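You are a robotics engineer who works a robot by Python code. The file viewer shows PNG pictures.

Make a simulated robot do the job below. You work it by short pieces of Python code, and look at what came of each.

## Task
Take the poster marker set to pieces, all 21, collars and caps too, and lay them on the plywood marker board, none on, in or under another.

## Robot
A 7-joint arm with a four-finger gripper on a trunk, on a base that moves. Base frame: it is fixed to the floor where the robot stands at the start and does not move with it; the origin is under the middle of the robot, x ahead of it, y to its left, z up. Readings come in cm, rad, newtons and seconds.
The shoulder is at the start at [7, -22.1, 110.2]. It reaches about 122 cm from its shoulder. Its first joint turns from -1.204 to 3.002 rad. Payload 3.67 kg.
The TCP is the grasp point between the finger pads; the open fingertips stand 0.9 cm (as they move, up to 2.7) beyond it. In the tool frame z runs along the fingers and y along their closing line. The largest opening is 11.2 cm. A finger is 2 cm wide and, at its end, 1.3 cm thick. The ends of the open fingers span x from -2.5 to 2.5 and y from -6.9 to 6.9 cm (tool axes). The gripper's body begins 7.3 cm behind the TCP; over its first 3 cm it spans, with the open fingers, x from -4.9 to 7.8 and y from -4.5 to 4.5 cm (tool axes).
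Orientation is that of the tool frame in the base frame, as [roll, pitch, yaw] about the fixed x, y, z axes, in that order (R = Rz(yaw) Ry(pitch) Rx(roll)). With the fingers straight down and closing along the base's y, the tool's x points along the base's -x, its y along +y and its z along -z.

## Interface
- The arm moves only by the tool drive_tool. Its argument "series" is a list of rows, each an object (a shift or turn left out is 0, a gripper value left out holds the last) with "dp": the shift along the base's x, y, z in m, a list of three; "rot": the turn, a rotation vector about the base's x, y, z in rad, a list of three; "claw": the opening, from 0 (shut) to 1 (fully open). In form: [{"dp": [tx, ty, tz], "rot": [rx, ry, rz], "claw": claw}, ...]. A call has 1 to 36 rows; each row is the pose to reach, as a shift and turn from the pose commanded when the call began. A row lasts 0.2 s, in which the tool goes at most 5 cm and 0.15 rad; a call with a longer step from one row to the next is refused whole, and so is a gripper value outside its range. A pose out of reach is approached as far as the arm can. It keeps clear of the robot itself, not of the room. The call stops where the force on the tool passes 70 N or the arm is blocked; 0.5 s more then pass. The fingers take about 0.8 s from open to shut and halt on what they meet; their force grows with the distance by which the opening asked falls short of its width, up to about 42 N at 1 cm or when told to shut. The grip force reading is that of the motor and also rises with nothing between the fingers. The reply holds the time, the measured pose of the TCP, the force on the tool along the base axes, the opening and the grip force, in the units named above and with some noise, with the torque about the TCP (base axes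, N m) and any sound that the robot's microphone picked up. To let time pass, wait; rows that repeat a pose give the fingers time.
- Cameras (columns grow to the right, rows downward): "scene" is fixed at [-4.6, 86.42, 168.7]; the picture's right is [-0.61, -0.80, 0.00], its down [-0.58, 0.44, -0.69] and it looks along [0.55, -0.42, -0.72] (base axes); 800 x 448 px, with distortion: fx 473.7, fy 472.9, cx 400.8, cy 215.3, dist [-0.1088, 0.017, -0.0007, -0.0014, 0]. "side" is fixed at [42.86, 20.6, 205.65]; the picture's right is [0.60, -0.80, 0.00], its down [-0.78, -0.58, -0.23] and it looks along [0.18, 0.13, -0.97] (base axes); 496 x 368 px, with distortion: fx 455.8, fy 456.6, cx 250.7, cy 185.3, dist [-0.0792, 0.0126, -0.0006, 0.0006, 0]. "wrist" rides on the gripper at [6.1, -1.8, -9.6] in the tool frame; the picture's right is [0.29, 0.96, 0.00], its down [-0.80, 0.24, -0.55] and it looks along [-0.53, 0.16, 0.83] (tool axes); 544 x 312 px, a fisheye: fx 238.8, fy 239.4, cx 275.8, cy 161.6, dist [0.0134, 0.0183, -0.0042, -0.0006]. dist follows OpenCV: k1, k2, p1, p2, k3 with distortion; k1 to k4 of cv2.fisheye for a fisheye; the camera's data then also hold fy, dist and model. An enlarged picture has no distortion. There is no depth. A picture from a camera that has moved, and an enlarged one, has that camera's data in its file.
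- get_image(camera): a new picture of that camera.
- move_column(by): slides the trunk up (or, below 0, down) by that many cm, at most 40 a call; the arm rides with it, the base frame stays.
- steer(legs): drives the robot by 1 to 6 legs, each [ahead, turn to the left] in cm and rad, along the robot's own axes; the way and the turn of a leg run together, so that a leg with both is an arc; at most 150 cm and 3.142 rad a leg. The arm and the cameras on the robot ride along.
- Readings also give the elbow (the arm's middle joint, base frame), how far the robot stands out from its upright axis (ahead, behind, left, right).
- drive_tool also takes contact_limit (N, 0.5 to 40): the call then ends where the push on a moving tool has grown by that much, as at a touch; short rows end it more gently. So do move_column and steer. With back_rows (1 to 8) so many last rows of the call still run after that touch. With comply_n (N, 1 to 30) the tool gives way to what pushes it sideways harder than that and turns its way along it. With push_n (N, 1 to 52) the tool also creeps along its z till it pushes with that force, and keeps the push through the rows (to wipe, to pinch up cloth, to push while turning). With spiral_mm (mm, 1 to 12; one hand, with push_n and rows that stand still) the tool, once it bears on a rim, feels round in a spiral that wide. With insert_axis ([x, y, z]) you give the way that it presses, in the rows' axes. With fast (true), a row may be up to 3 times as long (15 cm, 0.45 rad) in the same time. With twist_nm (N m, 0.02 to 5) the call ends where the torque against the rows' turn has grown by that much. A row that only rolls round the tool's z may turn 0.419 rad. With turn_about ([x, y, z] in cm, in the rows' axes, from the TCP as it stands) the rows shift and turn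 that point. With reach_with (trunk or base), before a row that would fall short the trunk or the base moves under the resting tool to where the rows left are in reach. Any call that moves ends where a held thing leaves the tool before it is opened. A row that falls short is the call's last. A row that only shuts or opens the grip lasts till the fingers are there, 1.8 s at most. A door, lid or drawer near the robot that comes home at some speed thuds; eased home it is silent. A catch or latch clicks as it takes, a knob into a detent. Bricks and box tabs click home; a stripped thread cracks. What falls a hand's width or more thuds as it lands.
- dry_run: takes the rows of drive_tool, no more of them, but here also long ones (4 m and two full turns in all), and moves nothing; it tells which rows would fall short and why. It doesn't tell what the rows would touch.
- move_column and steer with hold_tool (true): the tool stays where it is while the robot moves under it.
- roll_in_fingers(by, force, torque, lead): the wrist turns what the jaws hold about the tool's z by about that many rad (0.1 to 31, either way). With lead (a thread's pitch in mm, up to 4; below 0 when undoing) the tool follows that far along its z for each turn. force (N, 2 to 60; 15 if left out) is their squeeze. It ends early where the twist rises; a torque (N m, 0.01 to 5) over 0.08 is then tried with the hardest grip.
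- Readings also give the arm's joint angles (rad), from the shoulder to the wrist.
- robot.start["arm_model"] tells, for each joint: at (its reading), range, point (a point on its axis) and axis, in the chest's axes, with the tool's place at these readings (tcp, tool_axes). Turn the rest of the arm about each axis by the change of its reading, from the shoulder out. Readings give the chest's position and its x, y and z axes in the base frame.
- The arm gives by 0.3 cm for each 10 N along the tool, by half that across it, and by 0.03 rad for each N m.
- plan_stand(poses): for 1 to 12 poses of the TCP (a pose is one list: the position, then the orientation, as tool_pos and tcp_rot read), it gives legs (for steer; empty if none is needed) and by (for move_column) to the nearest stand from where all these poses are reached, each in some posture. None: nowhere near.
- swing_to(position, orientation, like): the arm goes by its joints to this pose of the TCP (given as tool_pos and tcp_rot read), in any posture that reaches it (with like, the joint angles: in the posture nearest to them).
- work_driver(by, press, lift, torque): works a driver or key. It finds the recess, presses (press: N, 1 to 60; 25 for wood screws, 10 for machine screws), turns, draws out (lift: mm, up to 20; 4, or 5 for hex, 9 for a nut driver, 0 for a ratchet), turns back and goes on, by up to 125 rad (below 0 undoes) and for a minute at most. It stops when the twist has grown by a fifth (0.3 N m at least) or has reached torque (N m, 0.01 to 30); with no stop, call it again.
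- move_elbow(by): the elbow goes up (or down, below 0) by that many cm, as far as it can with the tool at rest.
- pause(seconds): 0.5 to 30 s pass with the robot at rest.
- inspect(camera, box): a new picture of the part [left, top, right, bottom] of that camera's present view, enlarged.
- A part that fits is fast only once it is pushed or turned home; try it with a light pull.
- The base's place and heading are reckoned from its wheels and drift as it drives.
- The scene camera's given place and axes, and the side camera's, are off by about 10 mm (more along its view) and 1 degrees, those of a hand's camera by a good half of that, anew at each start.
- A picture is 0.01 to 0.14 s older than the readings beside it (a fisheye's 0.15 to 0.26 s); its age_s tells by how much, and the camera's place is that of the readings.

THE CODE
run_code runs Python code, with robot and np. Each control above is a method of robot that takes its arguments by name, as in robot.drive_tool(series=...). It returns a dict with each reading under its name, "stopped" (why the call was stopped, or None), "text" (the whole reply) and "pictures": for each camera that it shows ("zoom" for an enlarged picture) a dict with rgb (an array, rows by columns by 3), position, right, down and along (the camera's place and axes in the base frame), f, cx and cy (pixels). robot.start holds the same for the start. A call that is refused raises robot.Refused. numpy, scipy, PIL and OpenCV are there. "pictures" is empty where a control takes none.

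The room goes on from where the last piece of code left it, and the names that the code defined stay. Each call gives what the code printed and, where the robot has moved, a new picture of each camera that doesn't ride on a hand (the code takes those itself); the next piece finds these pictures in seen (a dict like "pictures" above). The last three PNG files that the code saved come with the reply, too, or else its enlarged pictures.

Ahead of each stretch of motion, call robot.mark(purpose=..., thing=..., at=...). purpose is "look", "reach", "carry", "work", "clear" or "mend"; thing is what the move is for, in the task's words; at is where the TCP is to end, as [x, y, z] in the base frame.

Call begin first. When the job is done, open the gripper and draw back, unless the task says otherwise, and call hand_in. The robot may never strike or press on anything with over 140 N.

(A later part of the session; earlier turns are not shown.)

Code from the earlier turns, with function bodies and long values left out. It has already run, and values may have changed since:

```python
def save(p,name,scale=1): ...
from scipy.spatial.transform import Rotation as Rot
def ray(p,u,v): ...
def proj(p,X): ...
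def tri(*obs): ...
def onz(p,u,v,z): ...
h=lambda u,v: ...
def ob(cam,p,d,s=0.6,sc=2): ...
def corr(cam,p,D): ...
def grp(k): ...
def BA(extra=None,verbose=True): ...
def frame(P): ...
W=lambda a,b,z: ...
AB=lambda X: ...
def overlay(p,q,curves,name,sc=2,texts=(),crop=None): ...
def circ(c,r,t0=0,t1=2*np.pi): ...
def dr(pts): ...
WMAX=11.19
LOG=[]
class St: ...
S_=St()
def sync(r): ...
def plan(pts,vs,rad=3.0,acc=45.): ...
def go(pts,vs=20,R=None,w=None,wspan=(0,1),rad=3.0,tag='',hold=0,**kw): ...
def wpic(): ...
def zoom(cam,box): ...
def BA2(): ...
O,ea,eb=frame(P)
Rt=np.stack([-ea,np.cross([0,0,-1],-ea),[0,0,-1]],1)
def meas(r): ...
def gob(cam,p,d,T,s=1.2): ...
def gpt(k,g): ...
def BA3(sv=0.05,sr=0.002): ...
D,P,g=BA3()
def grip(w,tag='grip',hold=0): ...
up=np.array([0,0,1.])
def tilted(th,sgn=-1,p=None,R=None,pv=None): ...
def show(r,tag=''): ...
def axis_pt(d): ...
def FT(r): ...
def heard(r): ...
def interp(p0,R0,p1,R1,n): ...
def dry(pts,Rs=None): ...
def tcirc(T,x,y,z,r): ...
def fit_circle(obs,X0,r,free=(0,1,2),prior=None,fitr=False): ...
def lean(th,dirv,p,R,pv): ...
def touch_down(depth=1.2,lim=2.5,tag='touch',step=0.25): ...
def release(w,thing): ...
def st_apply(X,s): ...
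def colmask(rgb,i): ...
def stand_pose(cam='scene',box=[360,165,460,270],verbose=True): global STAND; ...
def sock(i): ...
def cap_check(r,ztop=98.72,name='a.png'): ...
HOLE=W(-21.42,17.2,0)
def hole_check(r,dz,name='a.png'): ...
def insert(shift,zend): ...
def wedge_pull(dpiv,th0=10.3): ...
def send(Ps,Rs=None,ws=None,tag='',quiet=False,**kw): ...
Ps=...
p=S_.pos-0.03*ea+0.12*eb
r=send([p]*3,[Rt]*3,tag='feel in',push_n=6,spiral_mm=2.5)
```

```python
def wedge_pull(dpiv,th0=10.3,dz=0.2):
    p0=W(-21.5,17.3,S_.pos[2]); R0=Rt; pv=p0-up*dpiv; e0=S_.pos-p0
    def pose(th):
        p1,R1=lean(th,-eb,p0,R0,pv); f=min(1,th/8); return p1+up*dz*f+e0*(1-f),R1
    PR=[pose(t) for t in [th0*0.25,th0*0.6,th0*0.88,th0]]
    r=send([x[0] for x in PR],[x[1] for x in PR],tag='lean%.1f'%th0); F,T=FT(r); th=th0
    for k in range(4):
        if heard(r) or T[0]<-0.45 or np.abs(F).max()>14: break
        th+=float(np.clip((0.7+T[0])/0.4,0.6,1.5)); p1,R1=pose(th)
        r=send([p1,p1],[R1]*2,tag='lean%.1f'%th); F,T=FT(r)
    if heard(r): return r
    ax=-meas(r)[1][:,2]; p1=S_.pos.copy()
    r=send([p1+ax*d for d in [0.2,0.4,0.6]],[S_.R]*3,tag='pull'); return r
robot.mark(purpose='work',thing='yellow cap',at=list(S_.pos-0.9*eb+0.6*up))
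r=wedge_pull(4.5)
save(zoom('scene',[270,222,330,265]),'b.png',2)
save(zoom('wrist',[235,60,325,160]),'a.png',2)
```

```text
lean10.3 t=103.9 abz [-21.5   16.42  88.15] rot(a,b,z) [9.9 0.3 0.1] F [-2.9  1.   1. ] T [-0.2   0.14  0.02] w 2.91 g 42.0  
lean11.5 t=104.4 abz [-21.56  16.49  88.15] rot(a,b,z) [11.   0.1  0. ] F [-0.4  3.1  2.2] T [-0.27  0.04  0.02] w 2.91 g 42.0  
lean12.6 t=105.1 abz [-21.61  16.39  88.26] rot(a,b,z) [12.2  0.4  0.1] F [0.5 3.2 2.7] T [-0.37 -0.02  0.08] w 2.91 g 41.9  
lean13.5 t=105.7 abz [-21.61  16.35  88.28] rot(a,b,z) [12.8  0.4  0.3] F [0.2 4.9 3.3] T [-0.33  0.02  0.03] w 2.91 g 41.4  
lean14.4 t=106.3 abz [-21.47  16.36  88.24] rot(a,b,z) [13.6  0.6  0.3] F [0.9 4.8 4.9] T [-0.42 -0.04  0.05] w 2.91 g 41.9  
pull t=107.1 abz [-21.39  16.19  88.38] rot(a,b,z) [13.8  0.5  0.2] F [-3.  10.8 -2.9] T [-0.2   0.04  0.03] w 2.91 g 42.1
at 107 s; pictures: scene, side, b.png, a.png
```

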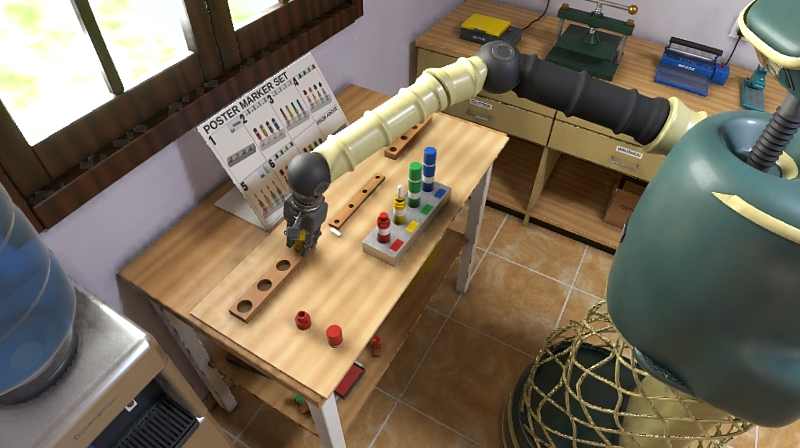

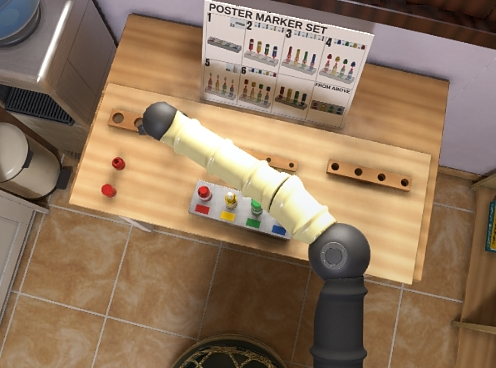

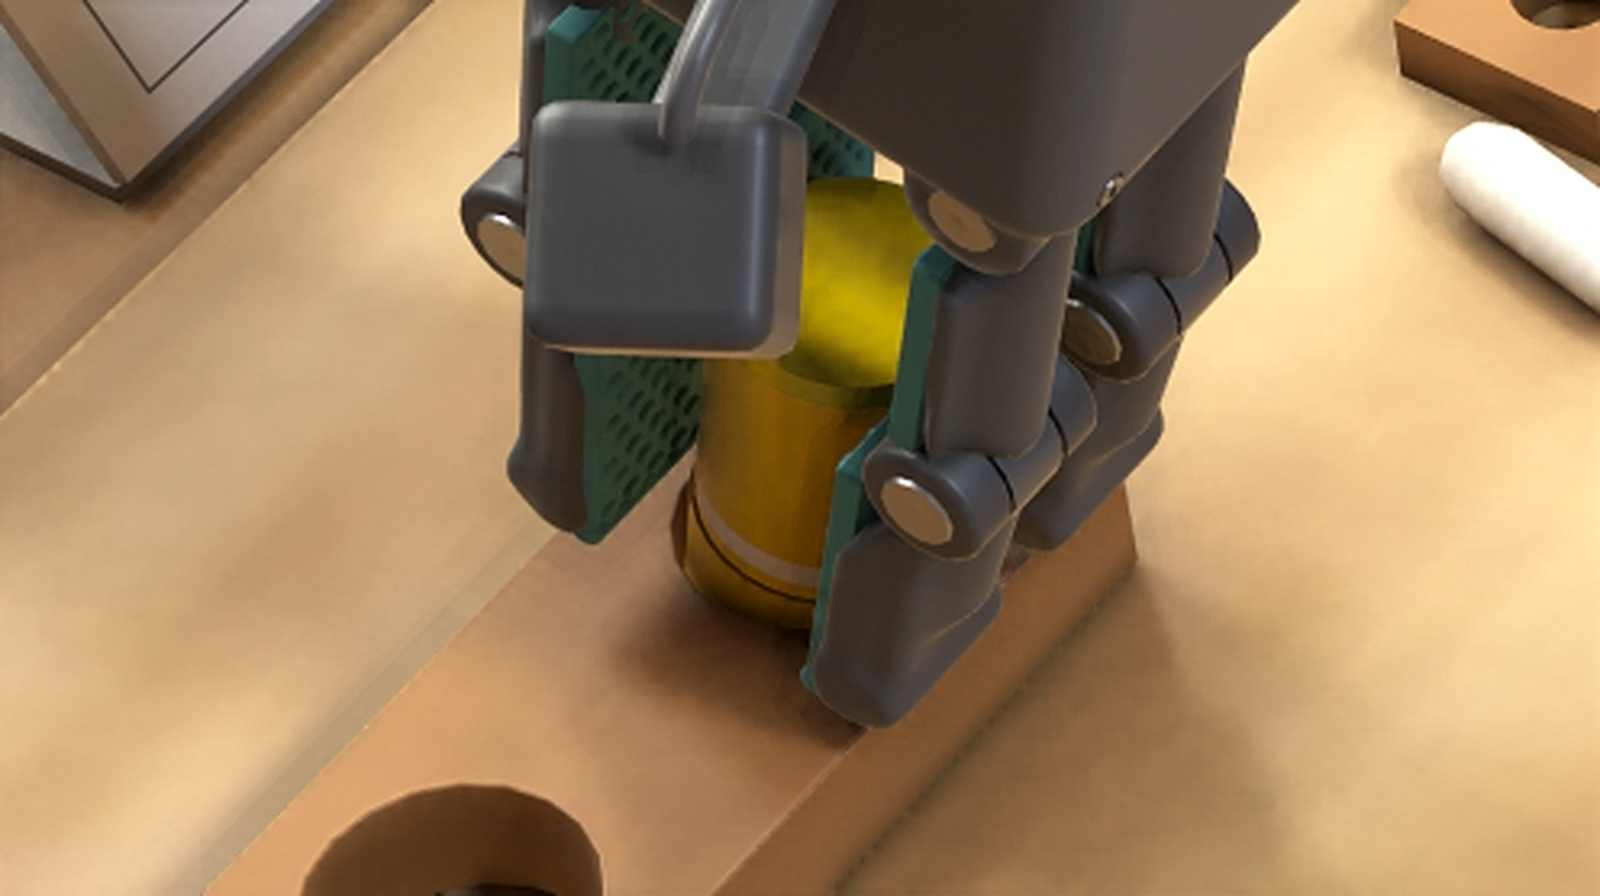

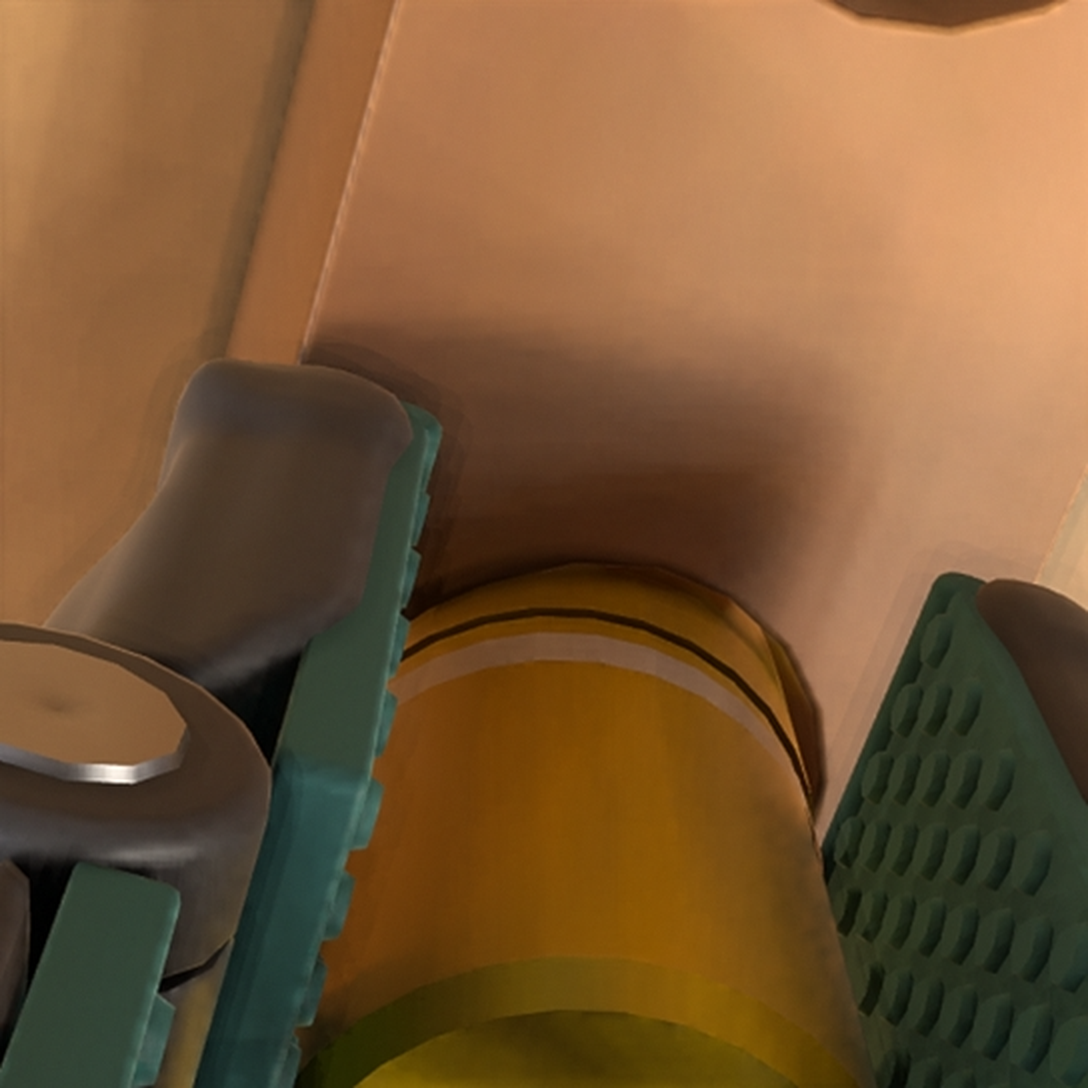

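```python
for i in range(5):
    p1=S_.pos+up*0.22
    r=send([p1,p1],[S_.R]*2,tag='pull%d'%i); F,T=FT(r)
    if heard(r) or np.abs(F).max()>25 or abs(T[0]-0.045*F[1])<0.25: break
save(zoom('scene',[270,222,330,265]),'b.png',2)
save(zoom('wrist',[235,60,325,160]),'a.png',2)
```

```text
pull0 t=107.7 abz [-21.45  16.18  88.65] rot(a,b,z) [14.4  0.4  0.2] F [ 0.3  7.2 -0.5] T [ 0.16 -0.    0.  ] w 2.91 g 41.6  ['heard: pop']
at 108 s; pictures: scene, side, b.png, a.png
```

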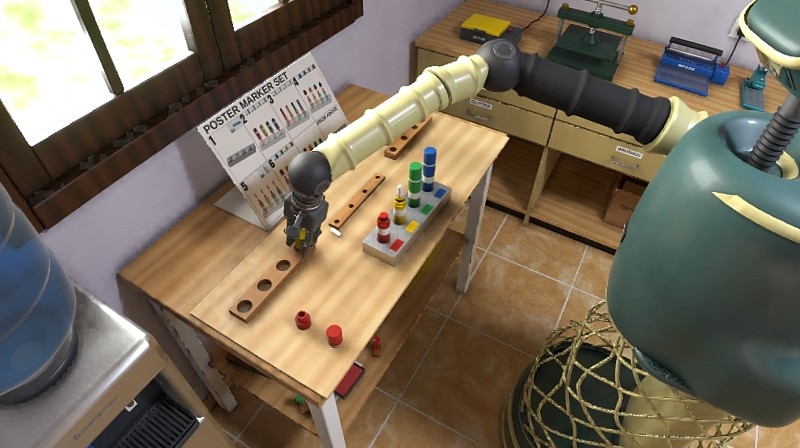

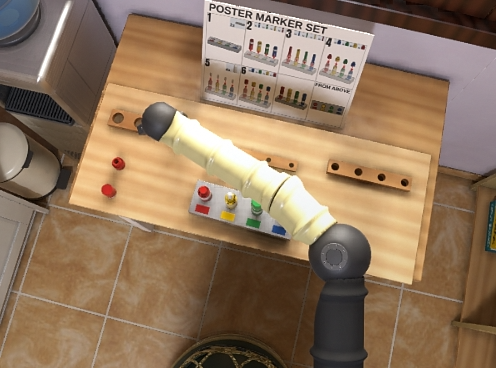

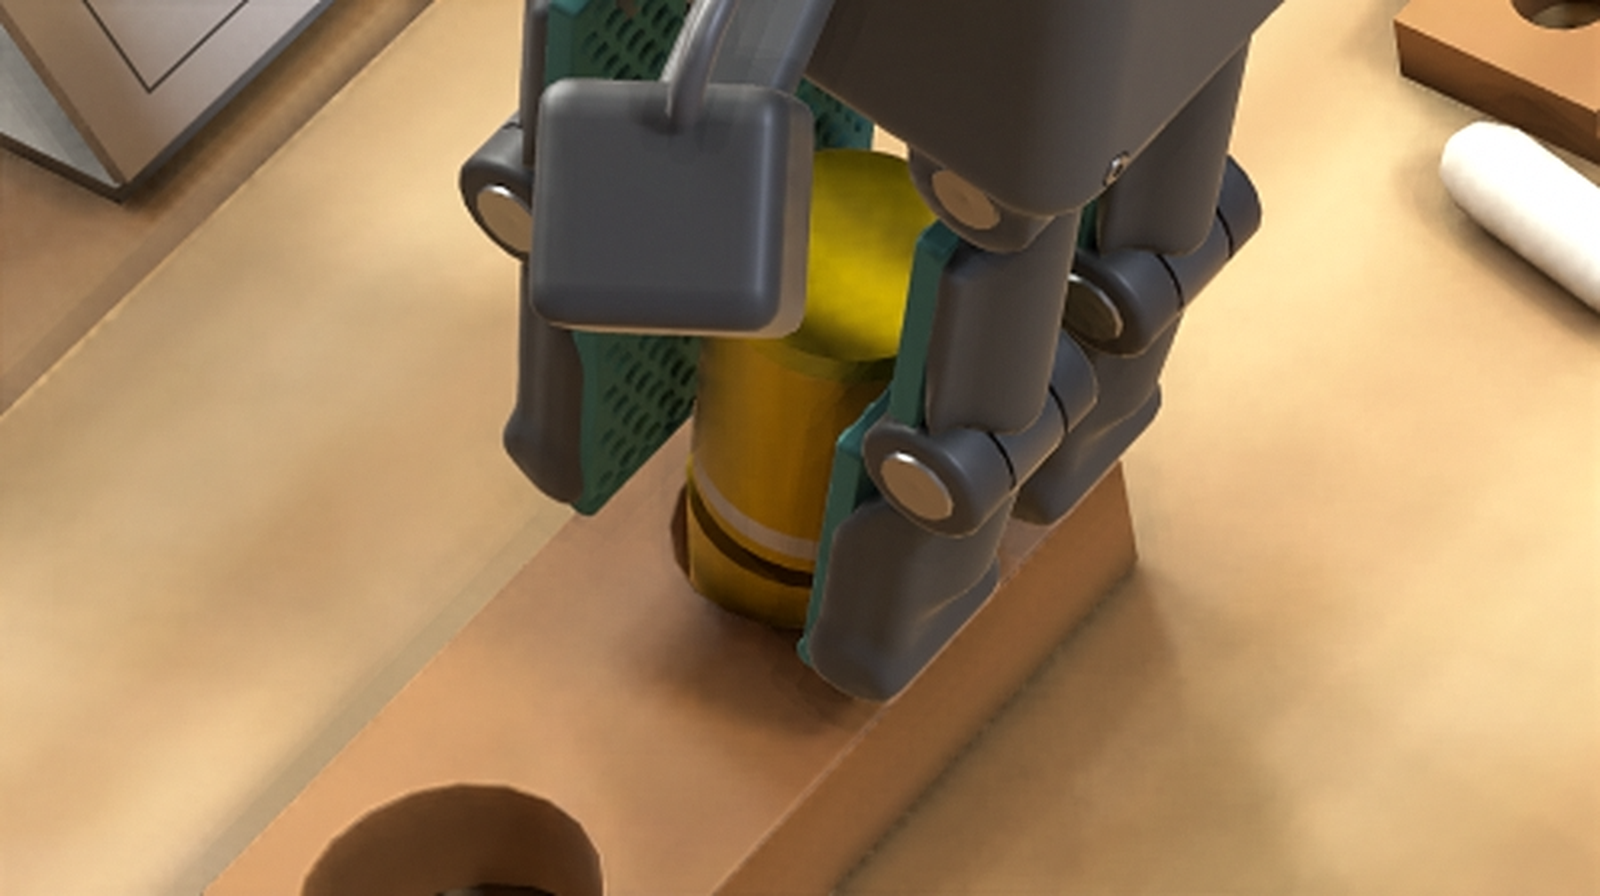

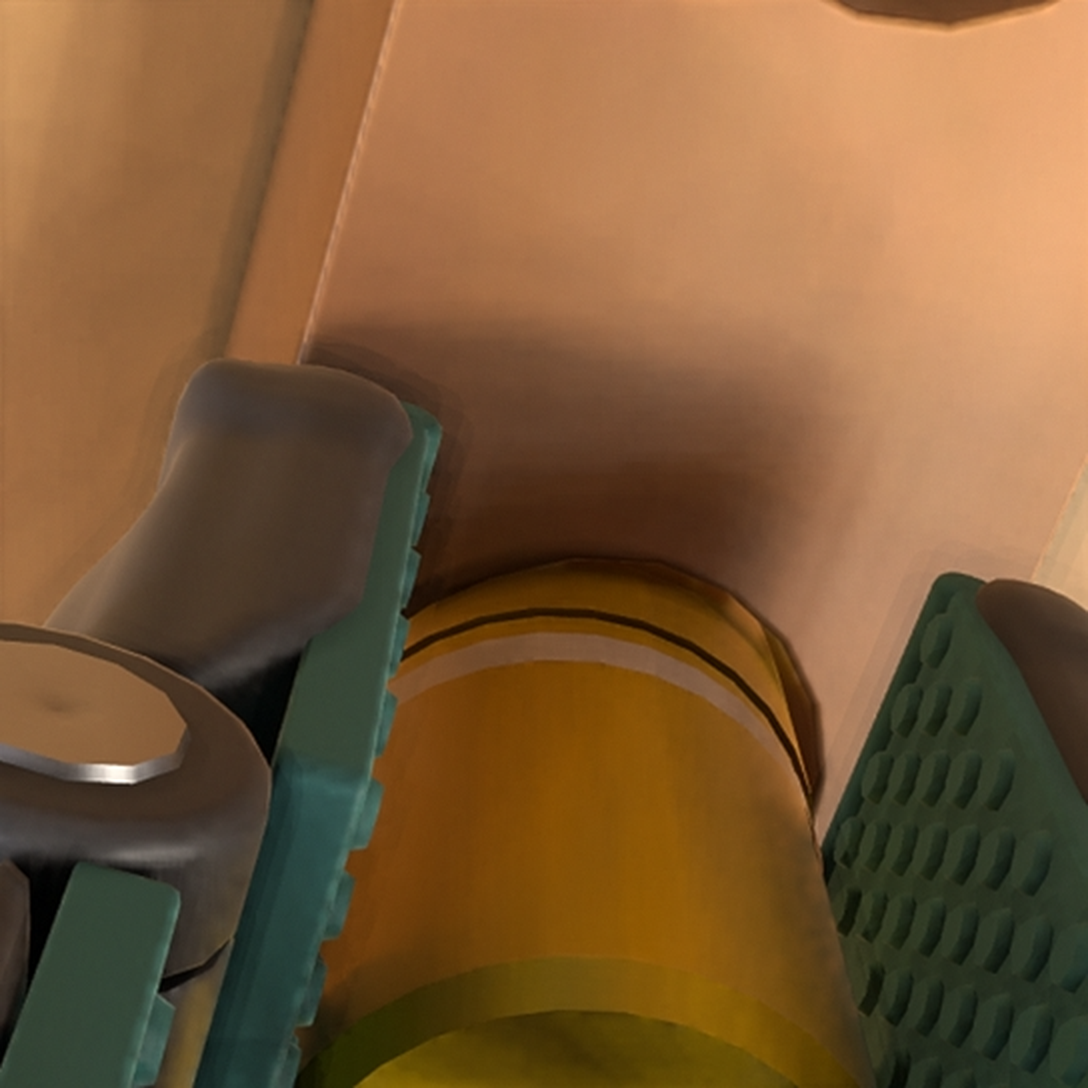

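```python
def cap_away(target,ztouch,zN):
    pN=W(-21.47,17.27,zN); a1,b1=interp(S_.pos,S_.R,pN,Rt,4)
    Ps,_=plan([pN,pN+up*4.5,target+up*92,target+up*(ztouch+0.45)],[7,20,10],[1.8,3.5])
    r=send(a1+list(Ps),b1+[Rt]*len(Ps),tag='cap away')
    return touch_down()
robot.mark(purpose='carry',thing='yellow cap',at=list(W(-31.5,-3.5,86)))
r=cap_away(W(-31.5,-3.5,0),86.0,89.2)
save(zoom('scene',[270,225,380,350]),'b.png',2)
```

```text
cap away t=111.5 abz [-31.61  -3.65  86.19] rot(a,b,z) [-0.   0.1  0.1] F [ 0.2  0.2 -1. ] T [ 0.01 -0.03  0.  ] w 2.91 g 42.0  
touch t=112.7 abz [-31.38  -3.5   85.9 ] rot(a,b,z) [-0.   0.1  0.1] F [-0.2 -0.1  1.7] T [-0.01 -0.01  0.03] w 2.91 g 41.9 STOP stopped in row 4: the force on the tool changed by as much as was aske
at 113 s; pictures: scene, side, b.png
```

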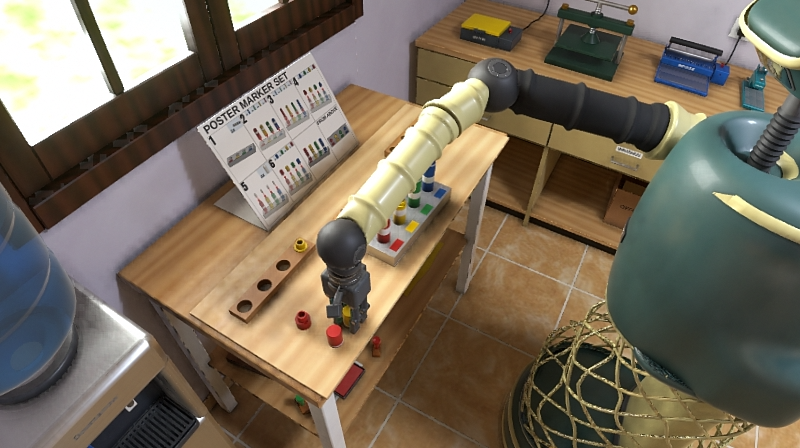

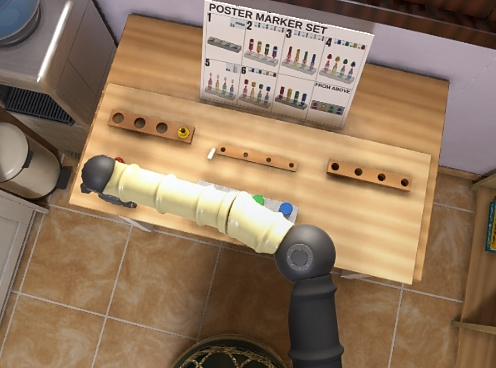

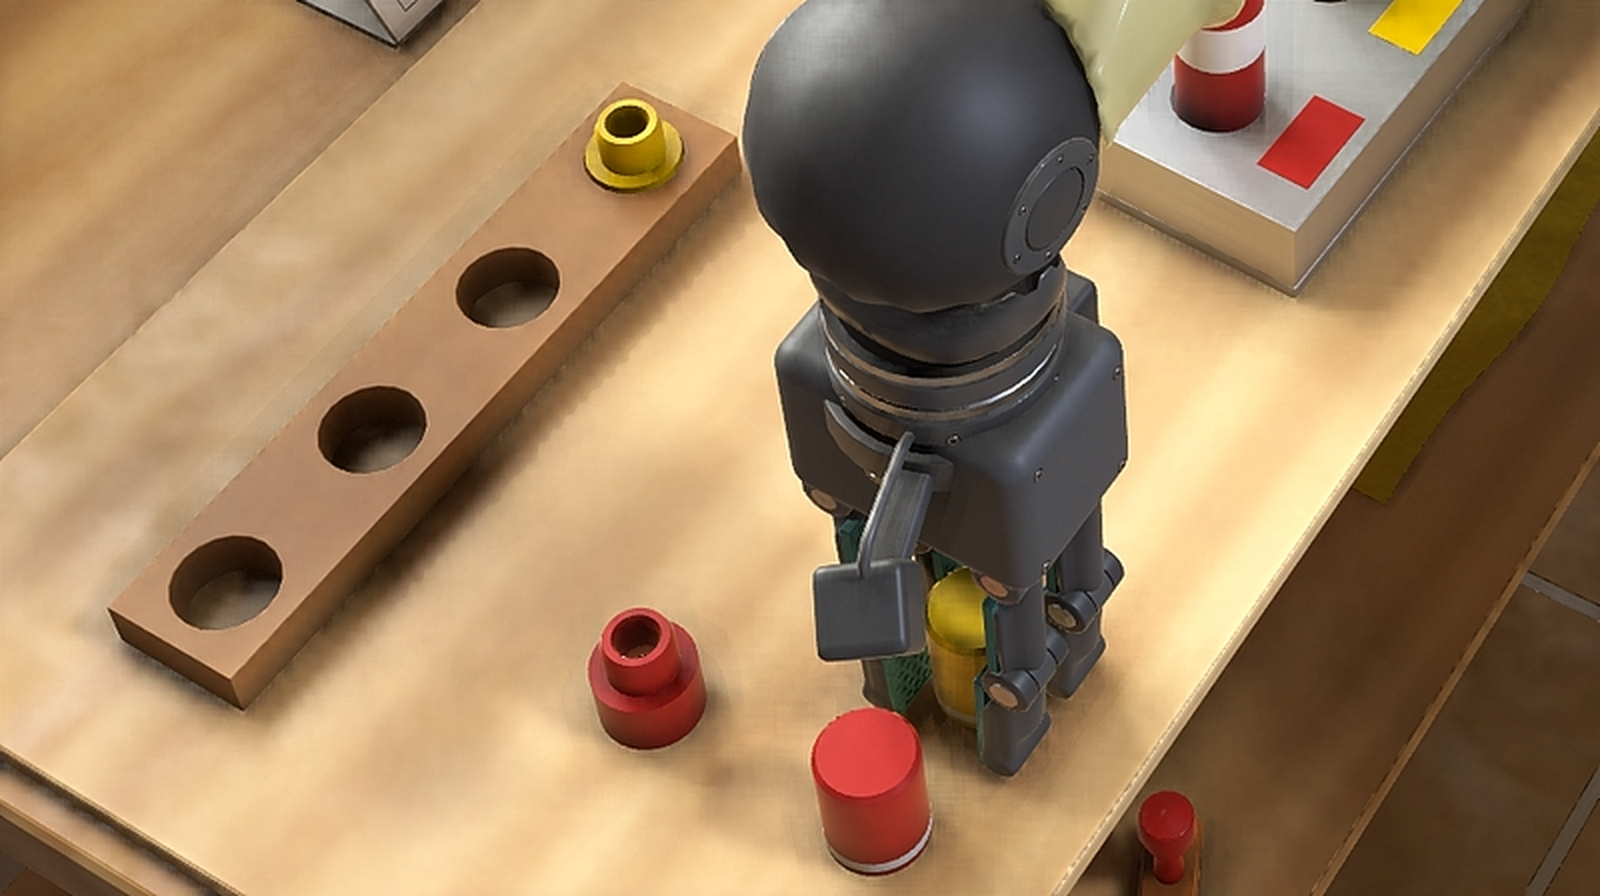

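```python
def fetch_collar(col,target):
    release(4.4,col+' cap')
    robot.mark(purpose='reach',thing=col+' collar',at=list(W(-21.36,17.08,87.85)))
    r=go([S_.pos+up*7,W(-21.36,17.08,92.5),W(-21.36,17.08,87.85)],[12,22,9],R=Rt,rad=[2.5,3],w=3.8,wspan=(0.3,0.6),tag='to collar')
    r=grip(1.45,'grip collar')
    save(zoom('wrist',[225,70,335,200]),'a.png',1)
    if not(1.6<r['gripper_width']<2.3 and np.abs(FT(r)[0]).max()<8): return r
    robot.mark(purpose='carry',thing=col+' collar',at=list(target+up*87.9))
    r=go([S_.pos+up*5,target+up*92.5,target+up*88.4],[6,20,10],R=Rt,rad=[1.5,3],tag='carry')
    return touch_down()
r=fetch_collar('yellow',W(-31.5,4.5,0))
save(zoom('scene',[270,225,380,350]),'b.png',2)
```

```text
open t=113.3 abz [-31.39  -3.49  85.88] rot(a,b,z) [-0.   0.1  0.1] F [-0.2  0.1  0.5] T [ 0.01 -0.02  0.04] w 4.34 g 0.0  
to collar t=116.1 abz [-21.53  17.01  87.84] rot(a,b,z) [-0.   0.1  0.2] F [ 0.2  0.2 -0.1] T [-0.01 -0.01 -0.01] w 3.76 g 0.0  
grip collar t=116.7 abz [-21.44  17.07  87.94] rot(a,b,z) [0.1 0.1 0.1] F [-0.4  1.4  0.6] T [0.14 0.03 0.02] w 1.83 g 12.1  
carry t=119.4 abz [-31.41   4.62  88.35] rot(a,b,z) [-0.1  0.1  0.1] F [0.3 0.4 0. ] T [-0.   -0.01  0.01] w 1.83 g 11.5  
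touch t=120.6 abz [-31.55   4.45  87.97] rot(a,b,z) [-0.1  0.1  0.2] F [0.  0.9 1.6] T [-0.   -0.01 -0.03] w 1.83 g 11.3 STOP stopped in row 4: the force on the tool changed by as much as was aske
at 121 s; pictures: scene, side, a.png, b.png
```

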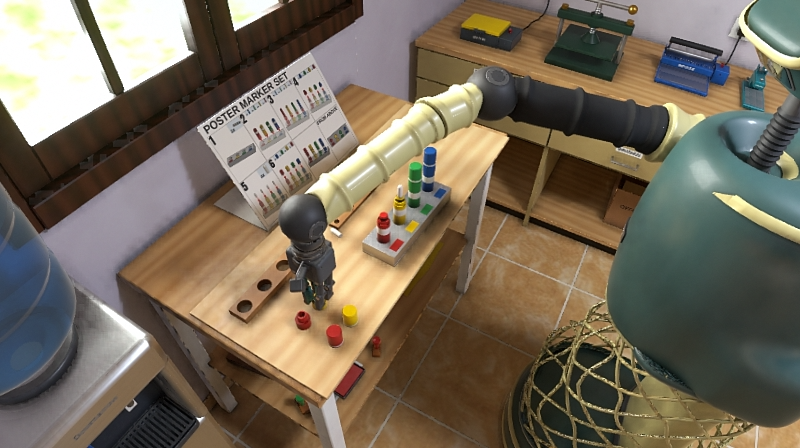

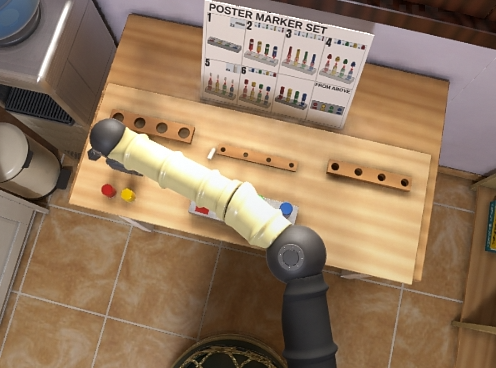

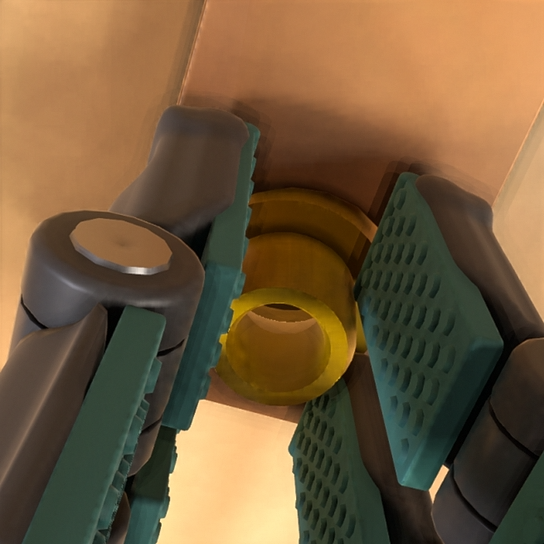

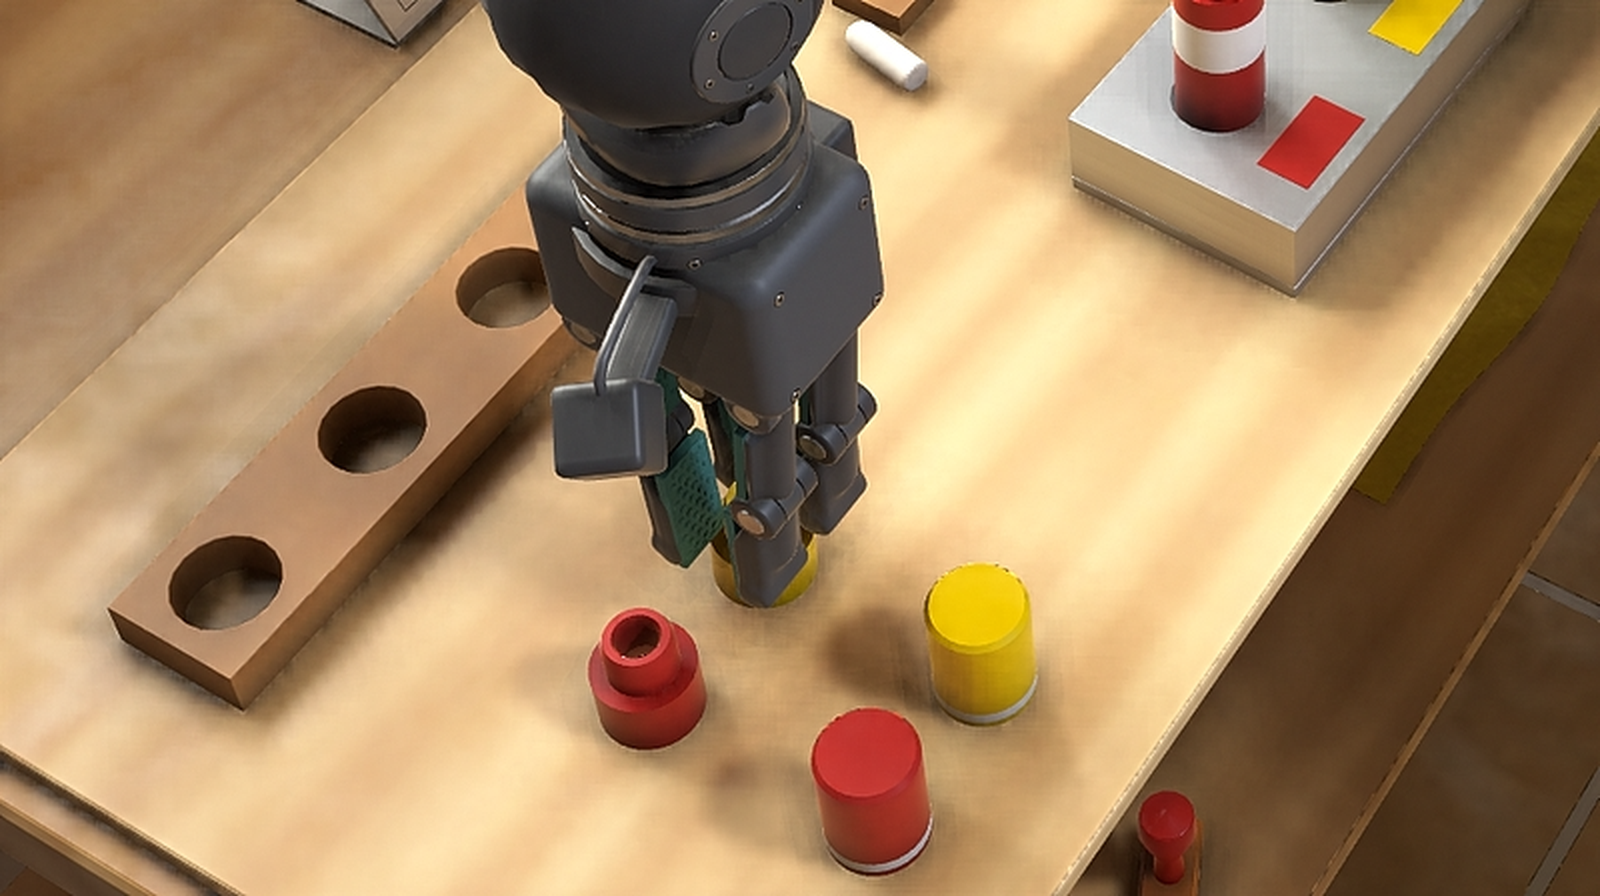

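```python
release(3.6,'yellow collar')
c=sock(1)+0.05*ea-0.1*eb; tgt=c+1.5*ea
robot.mark(purpose='reach',thing='nib of the yellow marker',at=list(tgt+up*98))
r=go([S_.pos+up*6,tgt-8*ea+up*104,tgt+up*104,tgt+up*101.3],[12,22,20,8],R=Rt,rad=[3,5,2.0],w=3.0,wspan=(0.2,0.6),tag='over nib',hold=2)
T=meas(r); zn=zoom('wrist',[235,60,335,170]); qn=corr('wrist',zn,D)
overlay(zn,qn,[(circ(c+up*94.3,0.6),(255,0,255)),(circ(c+up*94.3,0.95),(0,0,255)),(circ(c+up*97.4,0.6),(255,0,0))],'a.png')
sn=zoom('scene',[375,170,430,215]); qs=corr('scene',sn,D)
overlay(sn,qs,[(circ(c+up*94.3,0.6),(255,0,255)),(circ(c+up*94.3,0.95),(0,0,255)),(circ(c+up*97.4,0.6),(255,0,0))],'b.png')
```

```text
open t=121.1 abz [-31.55   4.47  87.93] rot(a,b,z) [-0.1  0.1  0.2] F [ 0.  -0.1  0.4] T [-0.01 -0.02 -0.01] w 3.62 g 0.0  
over nib t=124.3 abz [ -2.1    0.66 101.41] rot(a,b,z) [-0.1  0.1  0.1] F [-0.  -0.  -0.2] T [ 0.02 -0.04 -0.01] w 2.96 g 0.1
at 124 s; pictures: scene, side, a.png, b.png
```

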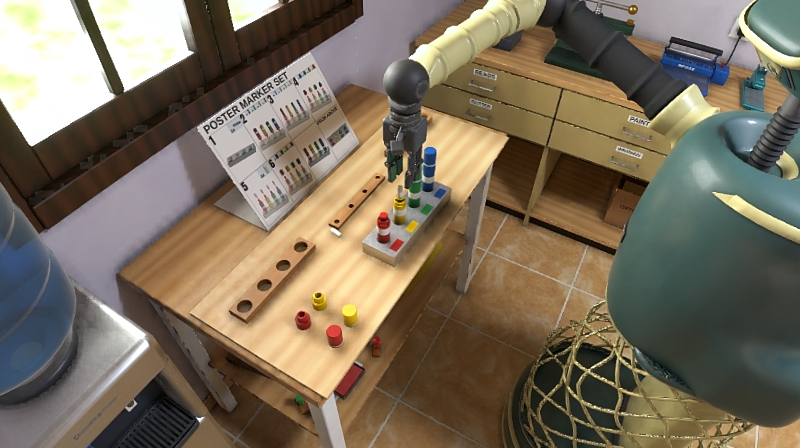

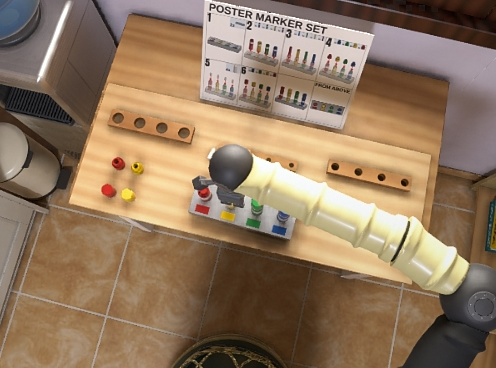

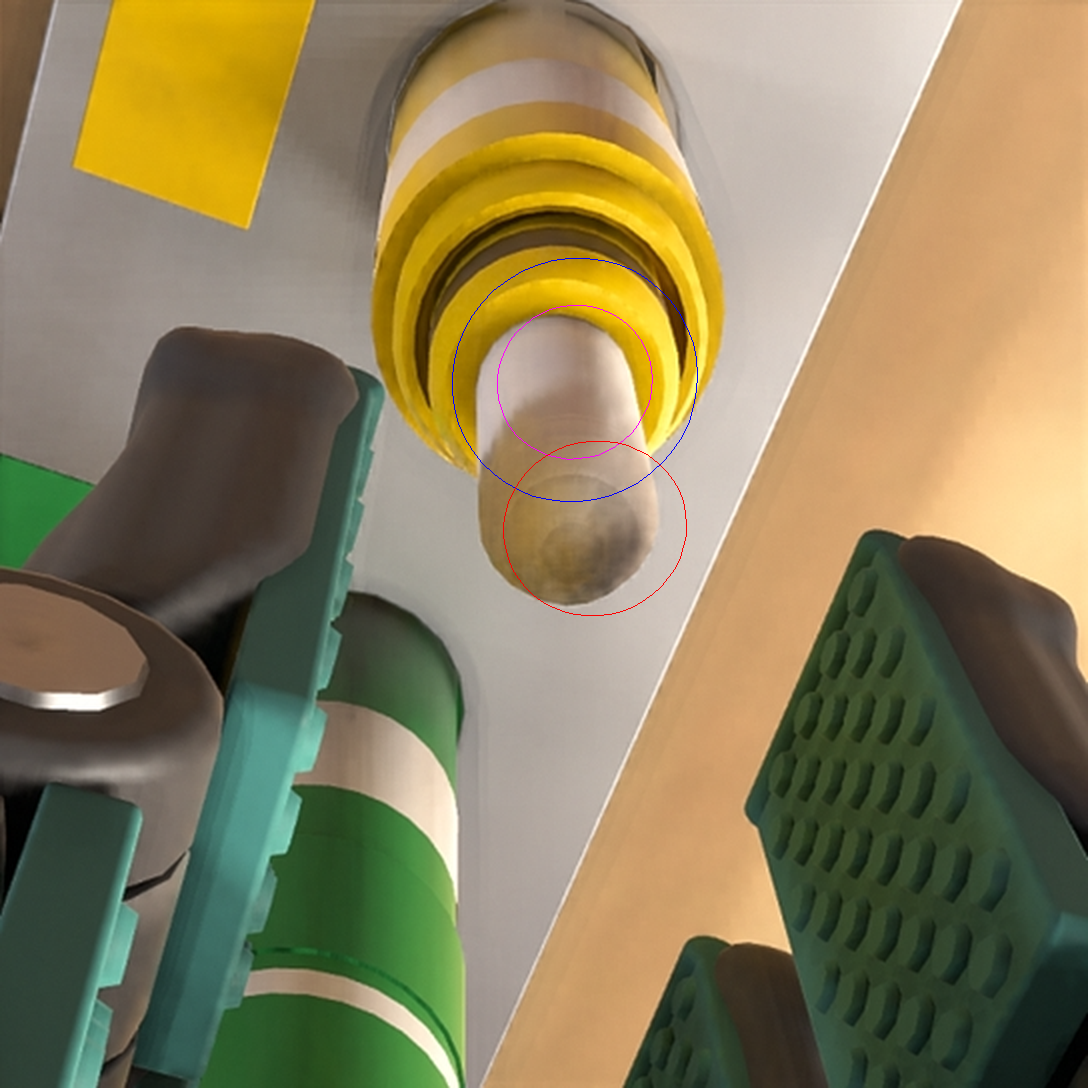

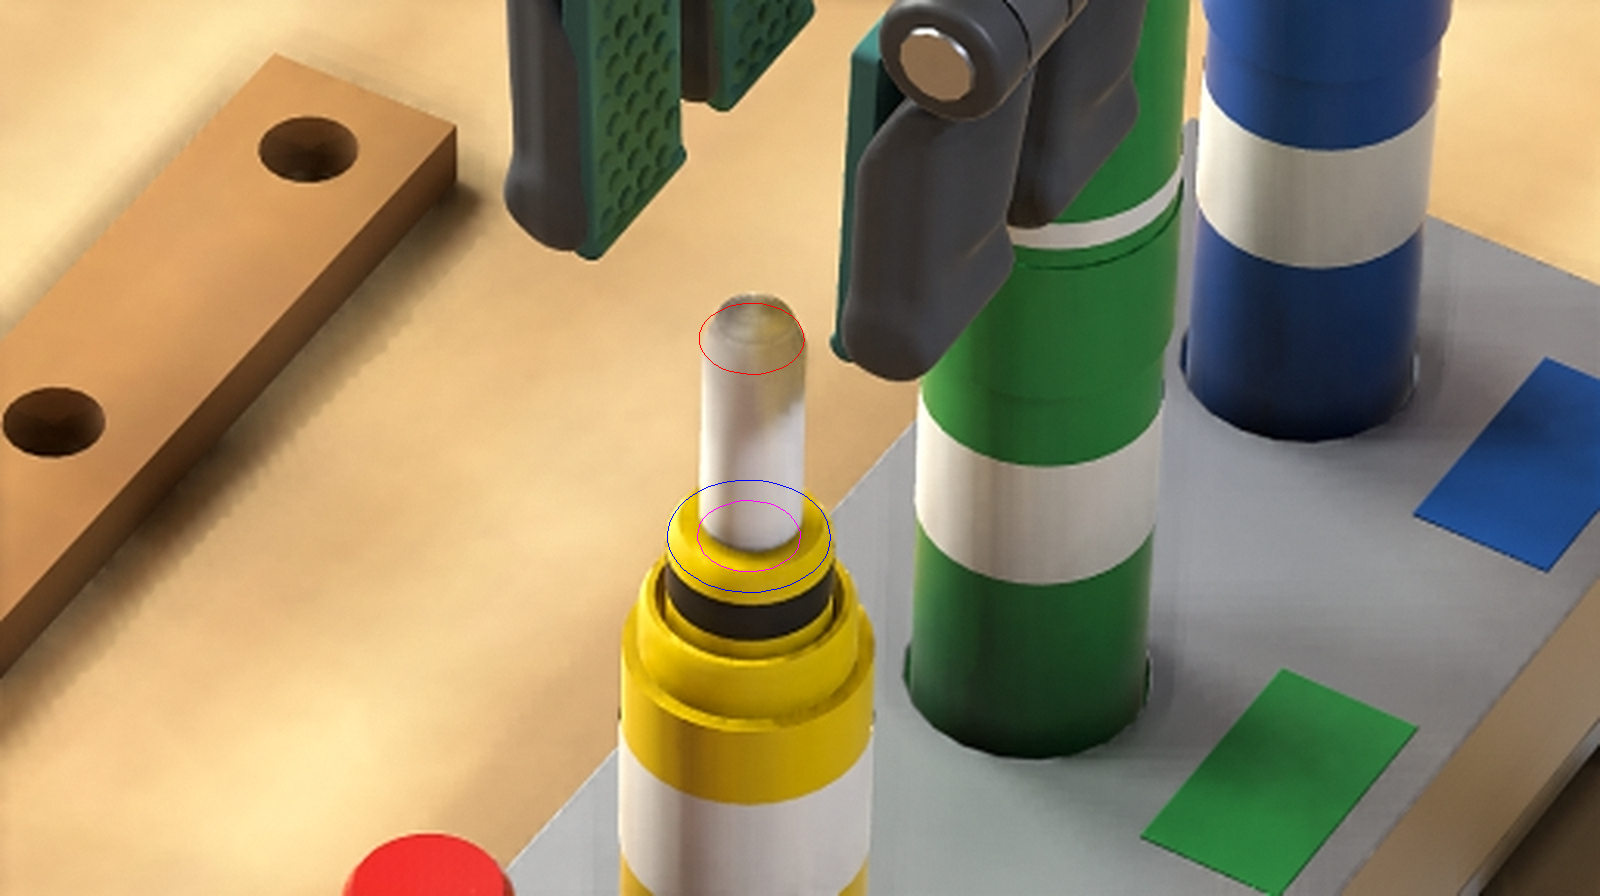

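```python
p=S_.pos-0.1*eb; p[2]=98.0
r=go([p],6,R=Rt,tag='down')
r=send([p]*3,[Rt]*3,[2.1,1.4,0.65],tag='grip nib')
save(zoom('wrist',[235,60,335,170]),'a.png',2)
save(zoom('scene',[375,170,430,215]),'b.png',2)
```

```text
down t=125.4 abz [-2.16  0.54 98.15] rot(a,b,z) [-0.1  0.1  0.2] F [0.7 0.1 0.3] T [-0.04  0.03 -0.01] w 2.96 g 0.0  
grip nib t=126.8 abz [-2.16  0.56 98.18] rot(a,b,z) [-0.1  0.2  0.2] F [ 0.1 -0.1  0.1] T [ 0.02  0.04 -0.02] w 1.2 g 16.6
at 127 s; pictures: scene, side, a.png, b.png
```

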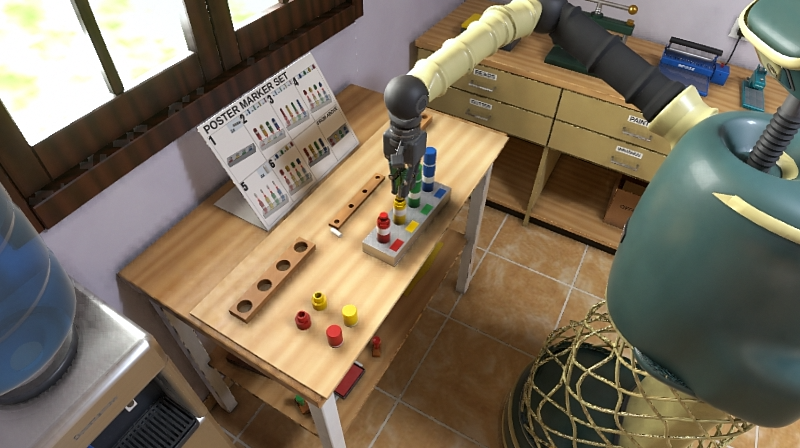

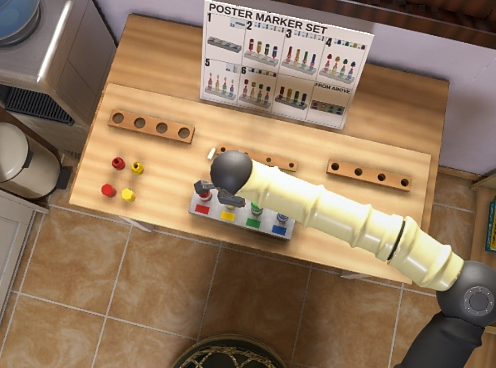

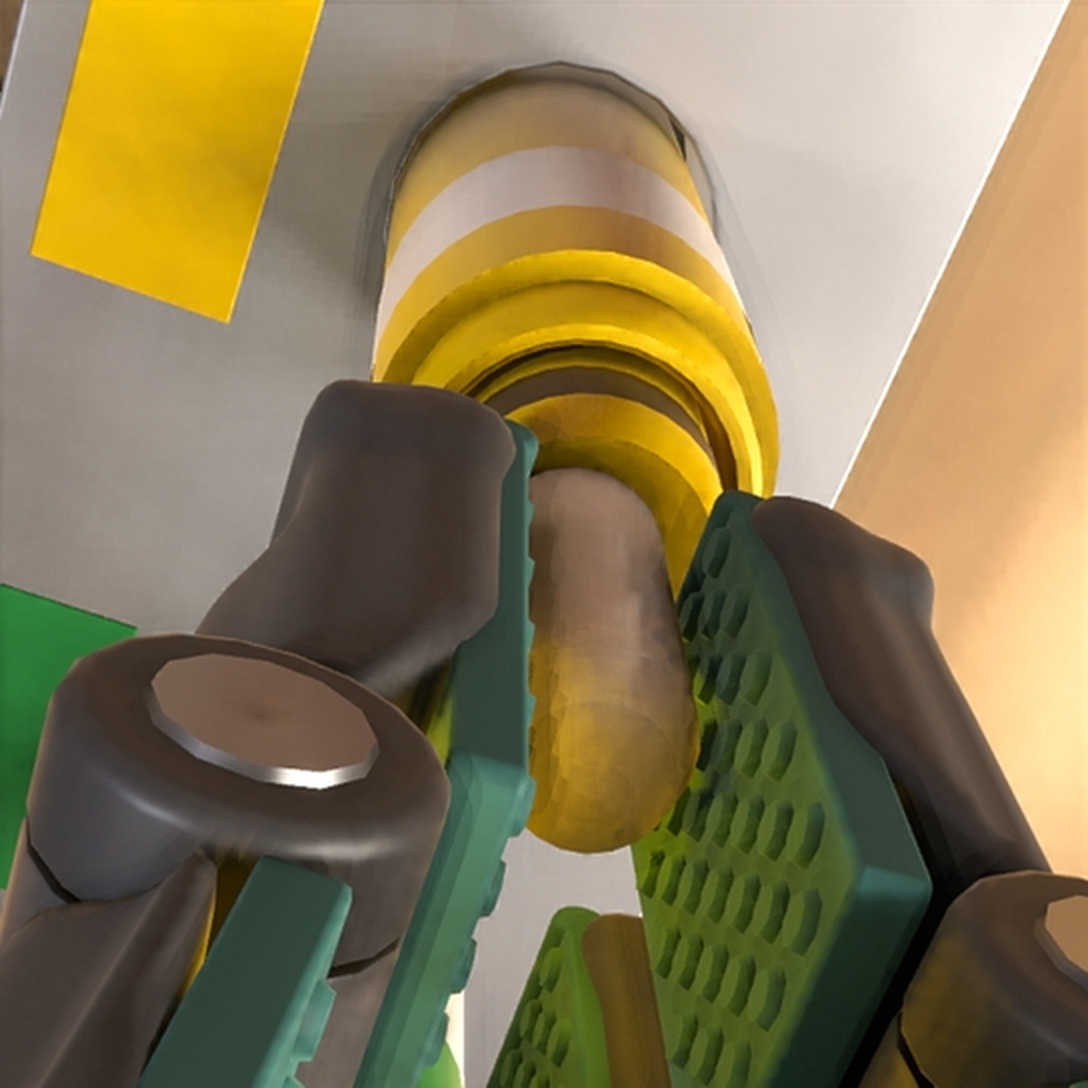

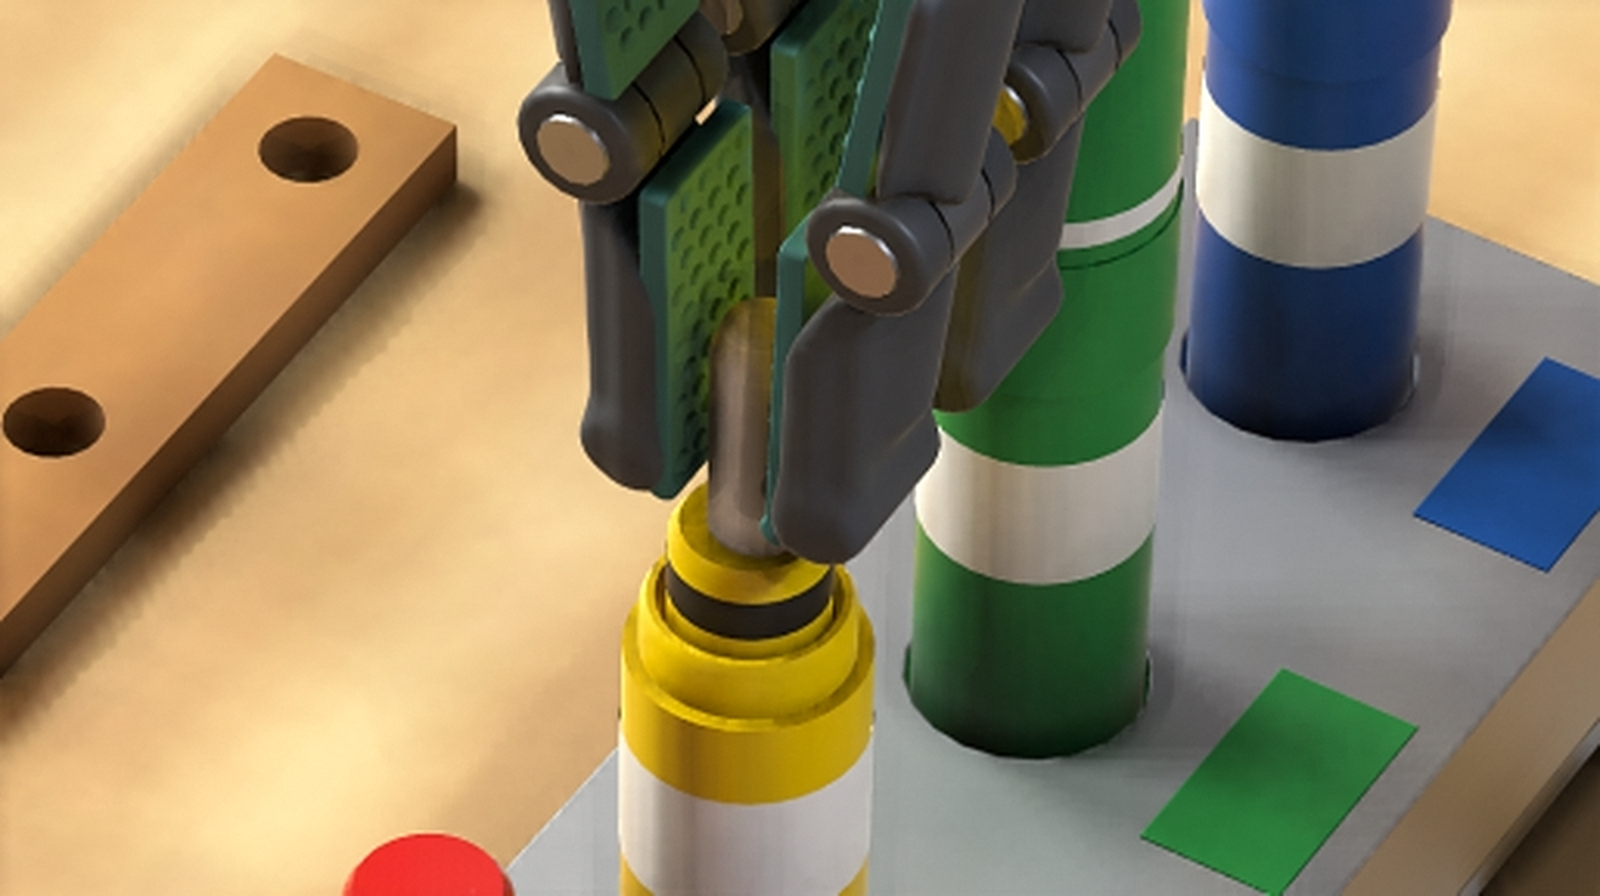

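```python
def place_nib(a,b=9.6):
    tgt=W(a+1.5,b,0); zt=82.6+(S_.last['tool_pos'][2]-94.55)
    robot.mark(purpose='carry',thing='nib',at=list(tgt+up*zt))
    r=go([S_.pos+up*2.2,tgt+up*(S_.pos[2]+1.5),tgt+up*(zt+0.5)],[6,15,14],R=Rt,rad=[1.0,3],tag='carry nib')
    return touch_down(depth=1.1,lim=2.2,step=0.2)
r=place_nib(-4.0)
save(zoom('wrist',[235,60,335,170]),'a.png',1)
save(zoom('scene',[340,185,410,245]),'b.png',2)
```

```text
carry nib t=129.4 abz [-2.49  9.47 86.67] rot(a,b,z) [-0.1  0.2  0.2] F [-0.3 -0.1  0.4] T [-0.02 -0.01  0.02] w 1.2 g 16.6  
touch t=130.6 abz [-2.53  9.55 86.41] rot(a,b,z) [-0.1  0.2  0.2] F [-0.1 -0.9  1.5] T [-0.02  0.01 -0.01] w 1.2 g 16.3 STOP stopped in row 4: the force on the tool changed by as much as was aske
at 131 s; pictures: scene, side, a.png, b.png
```

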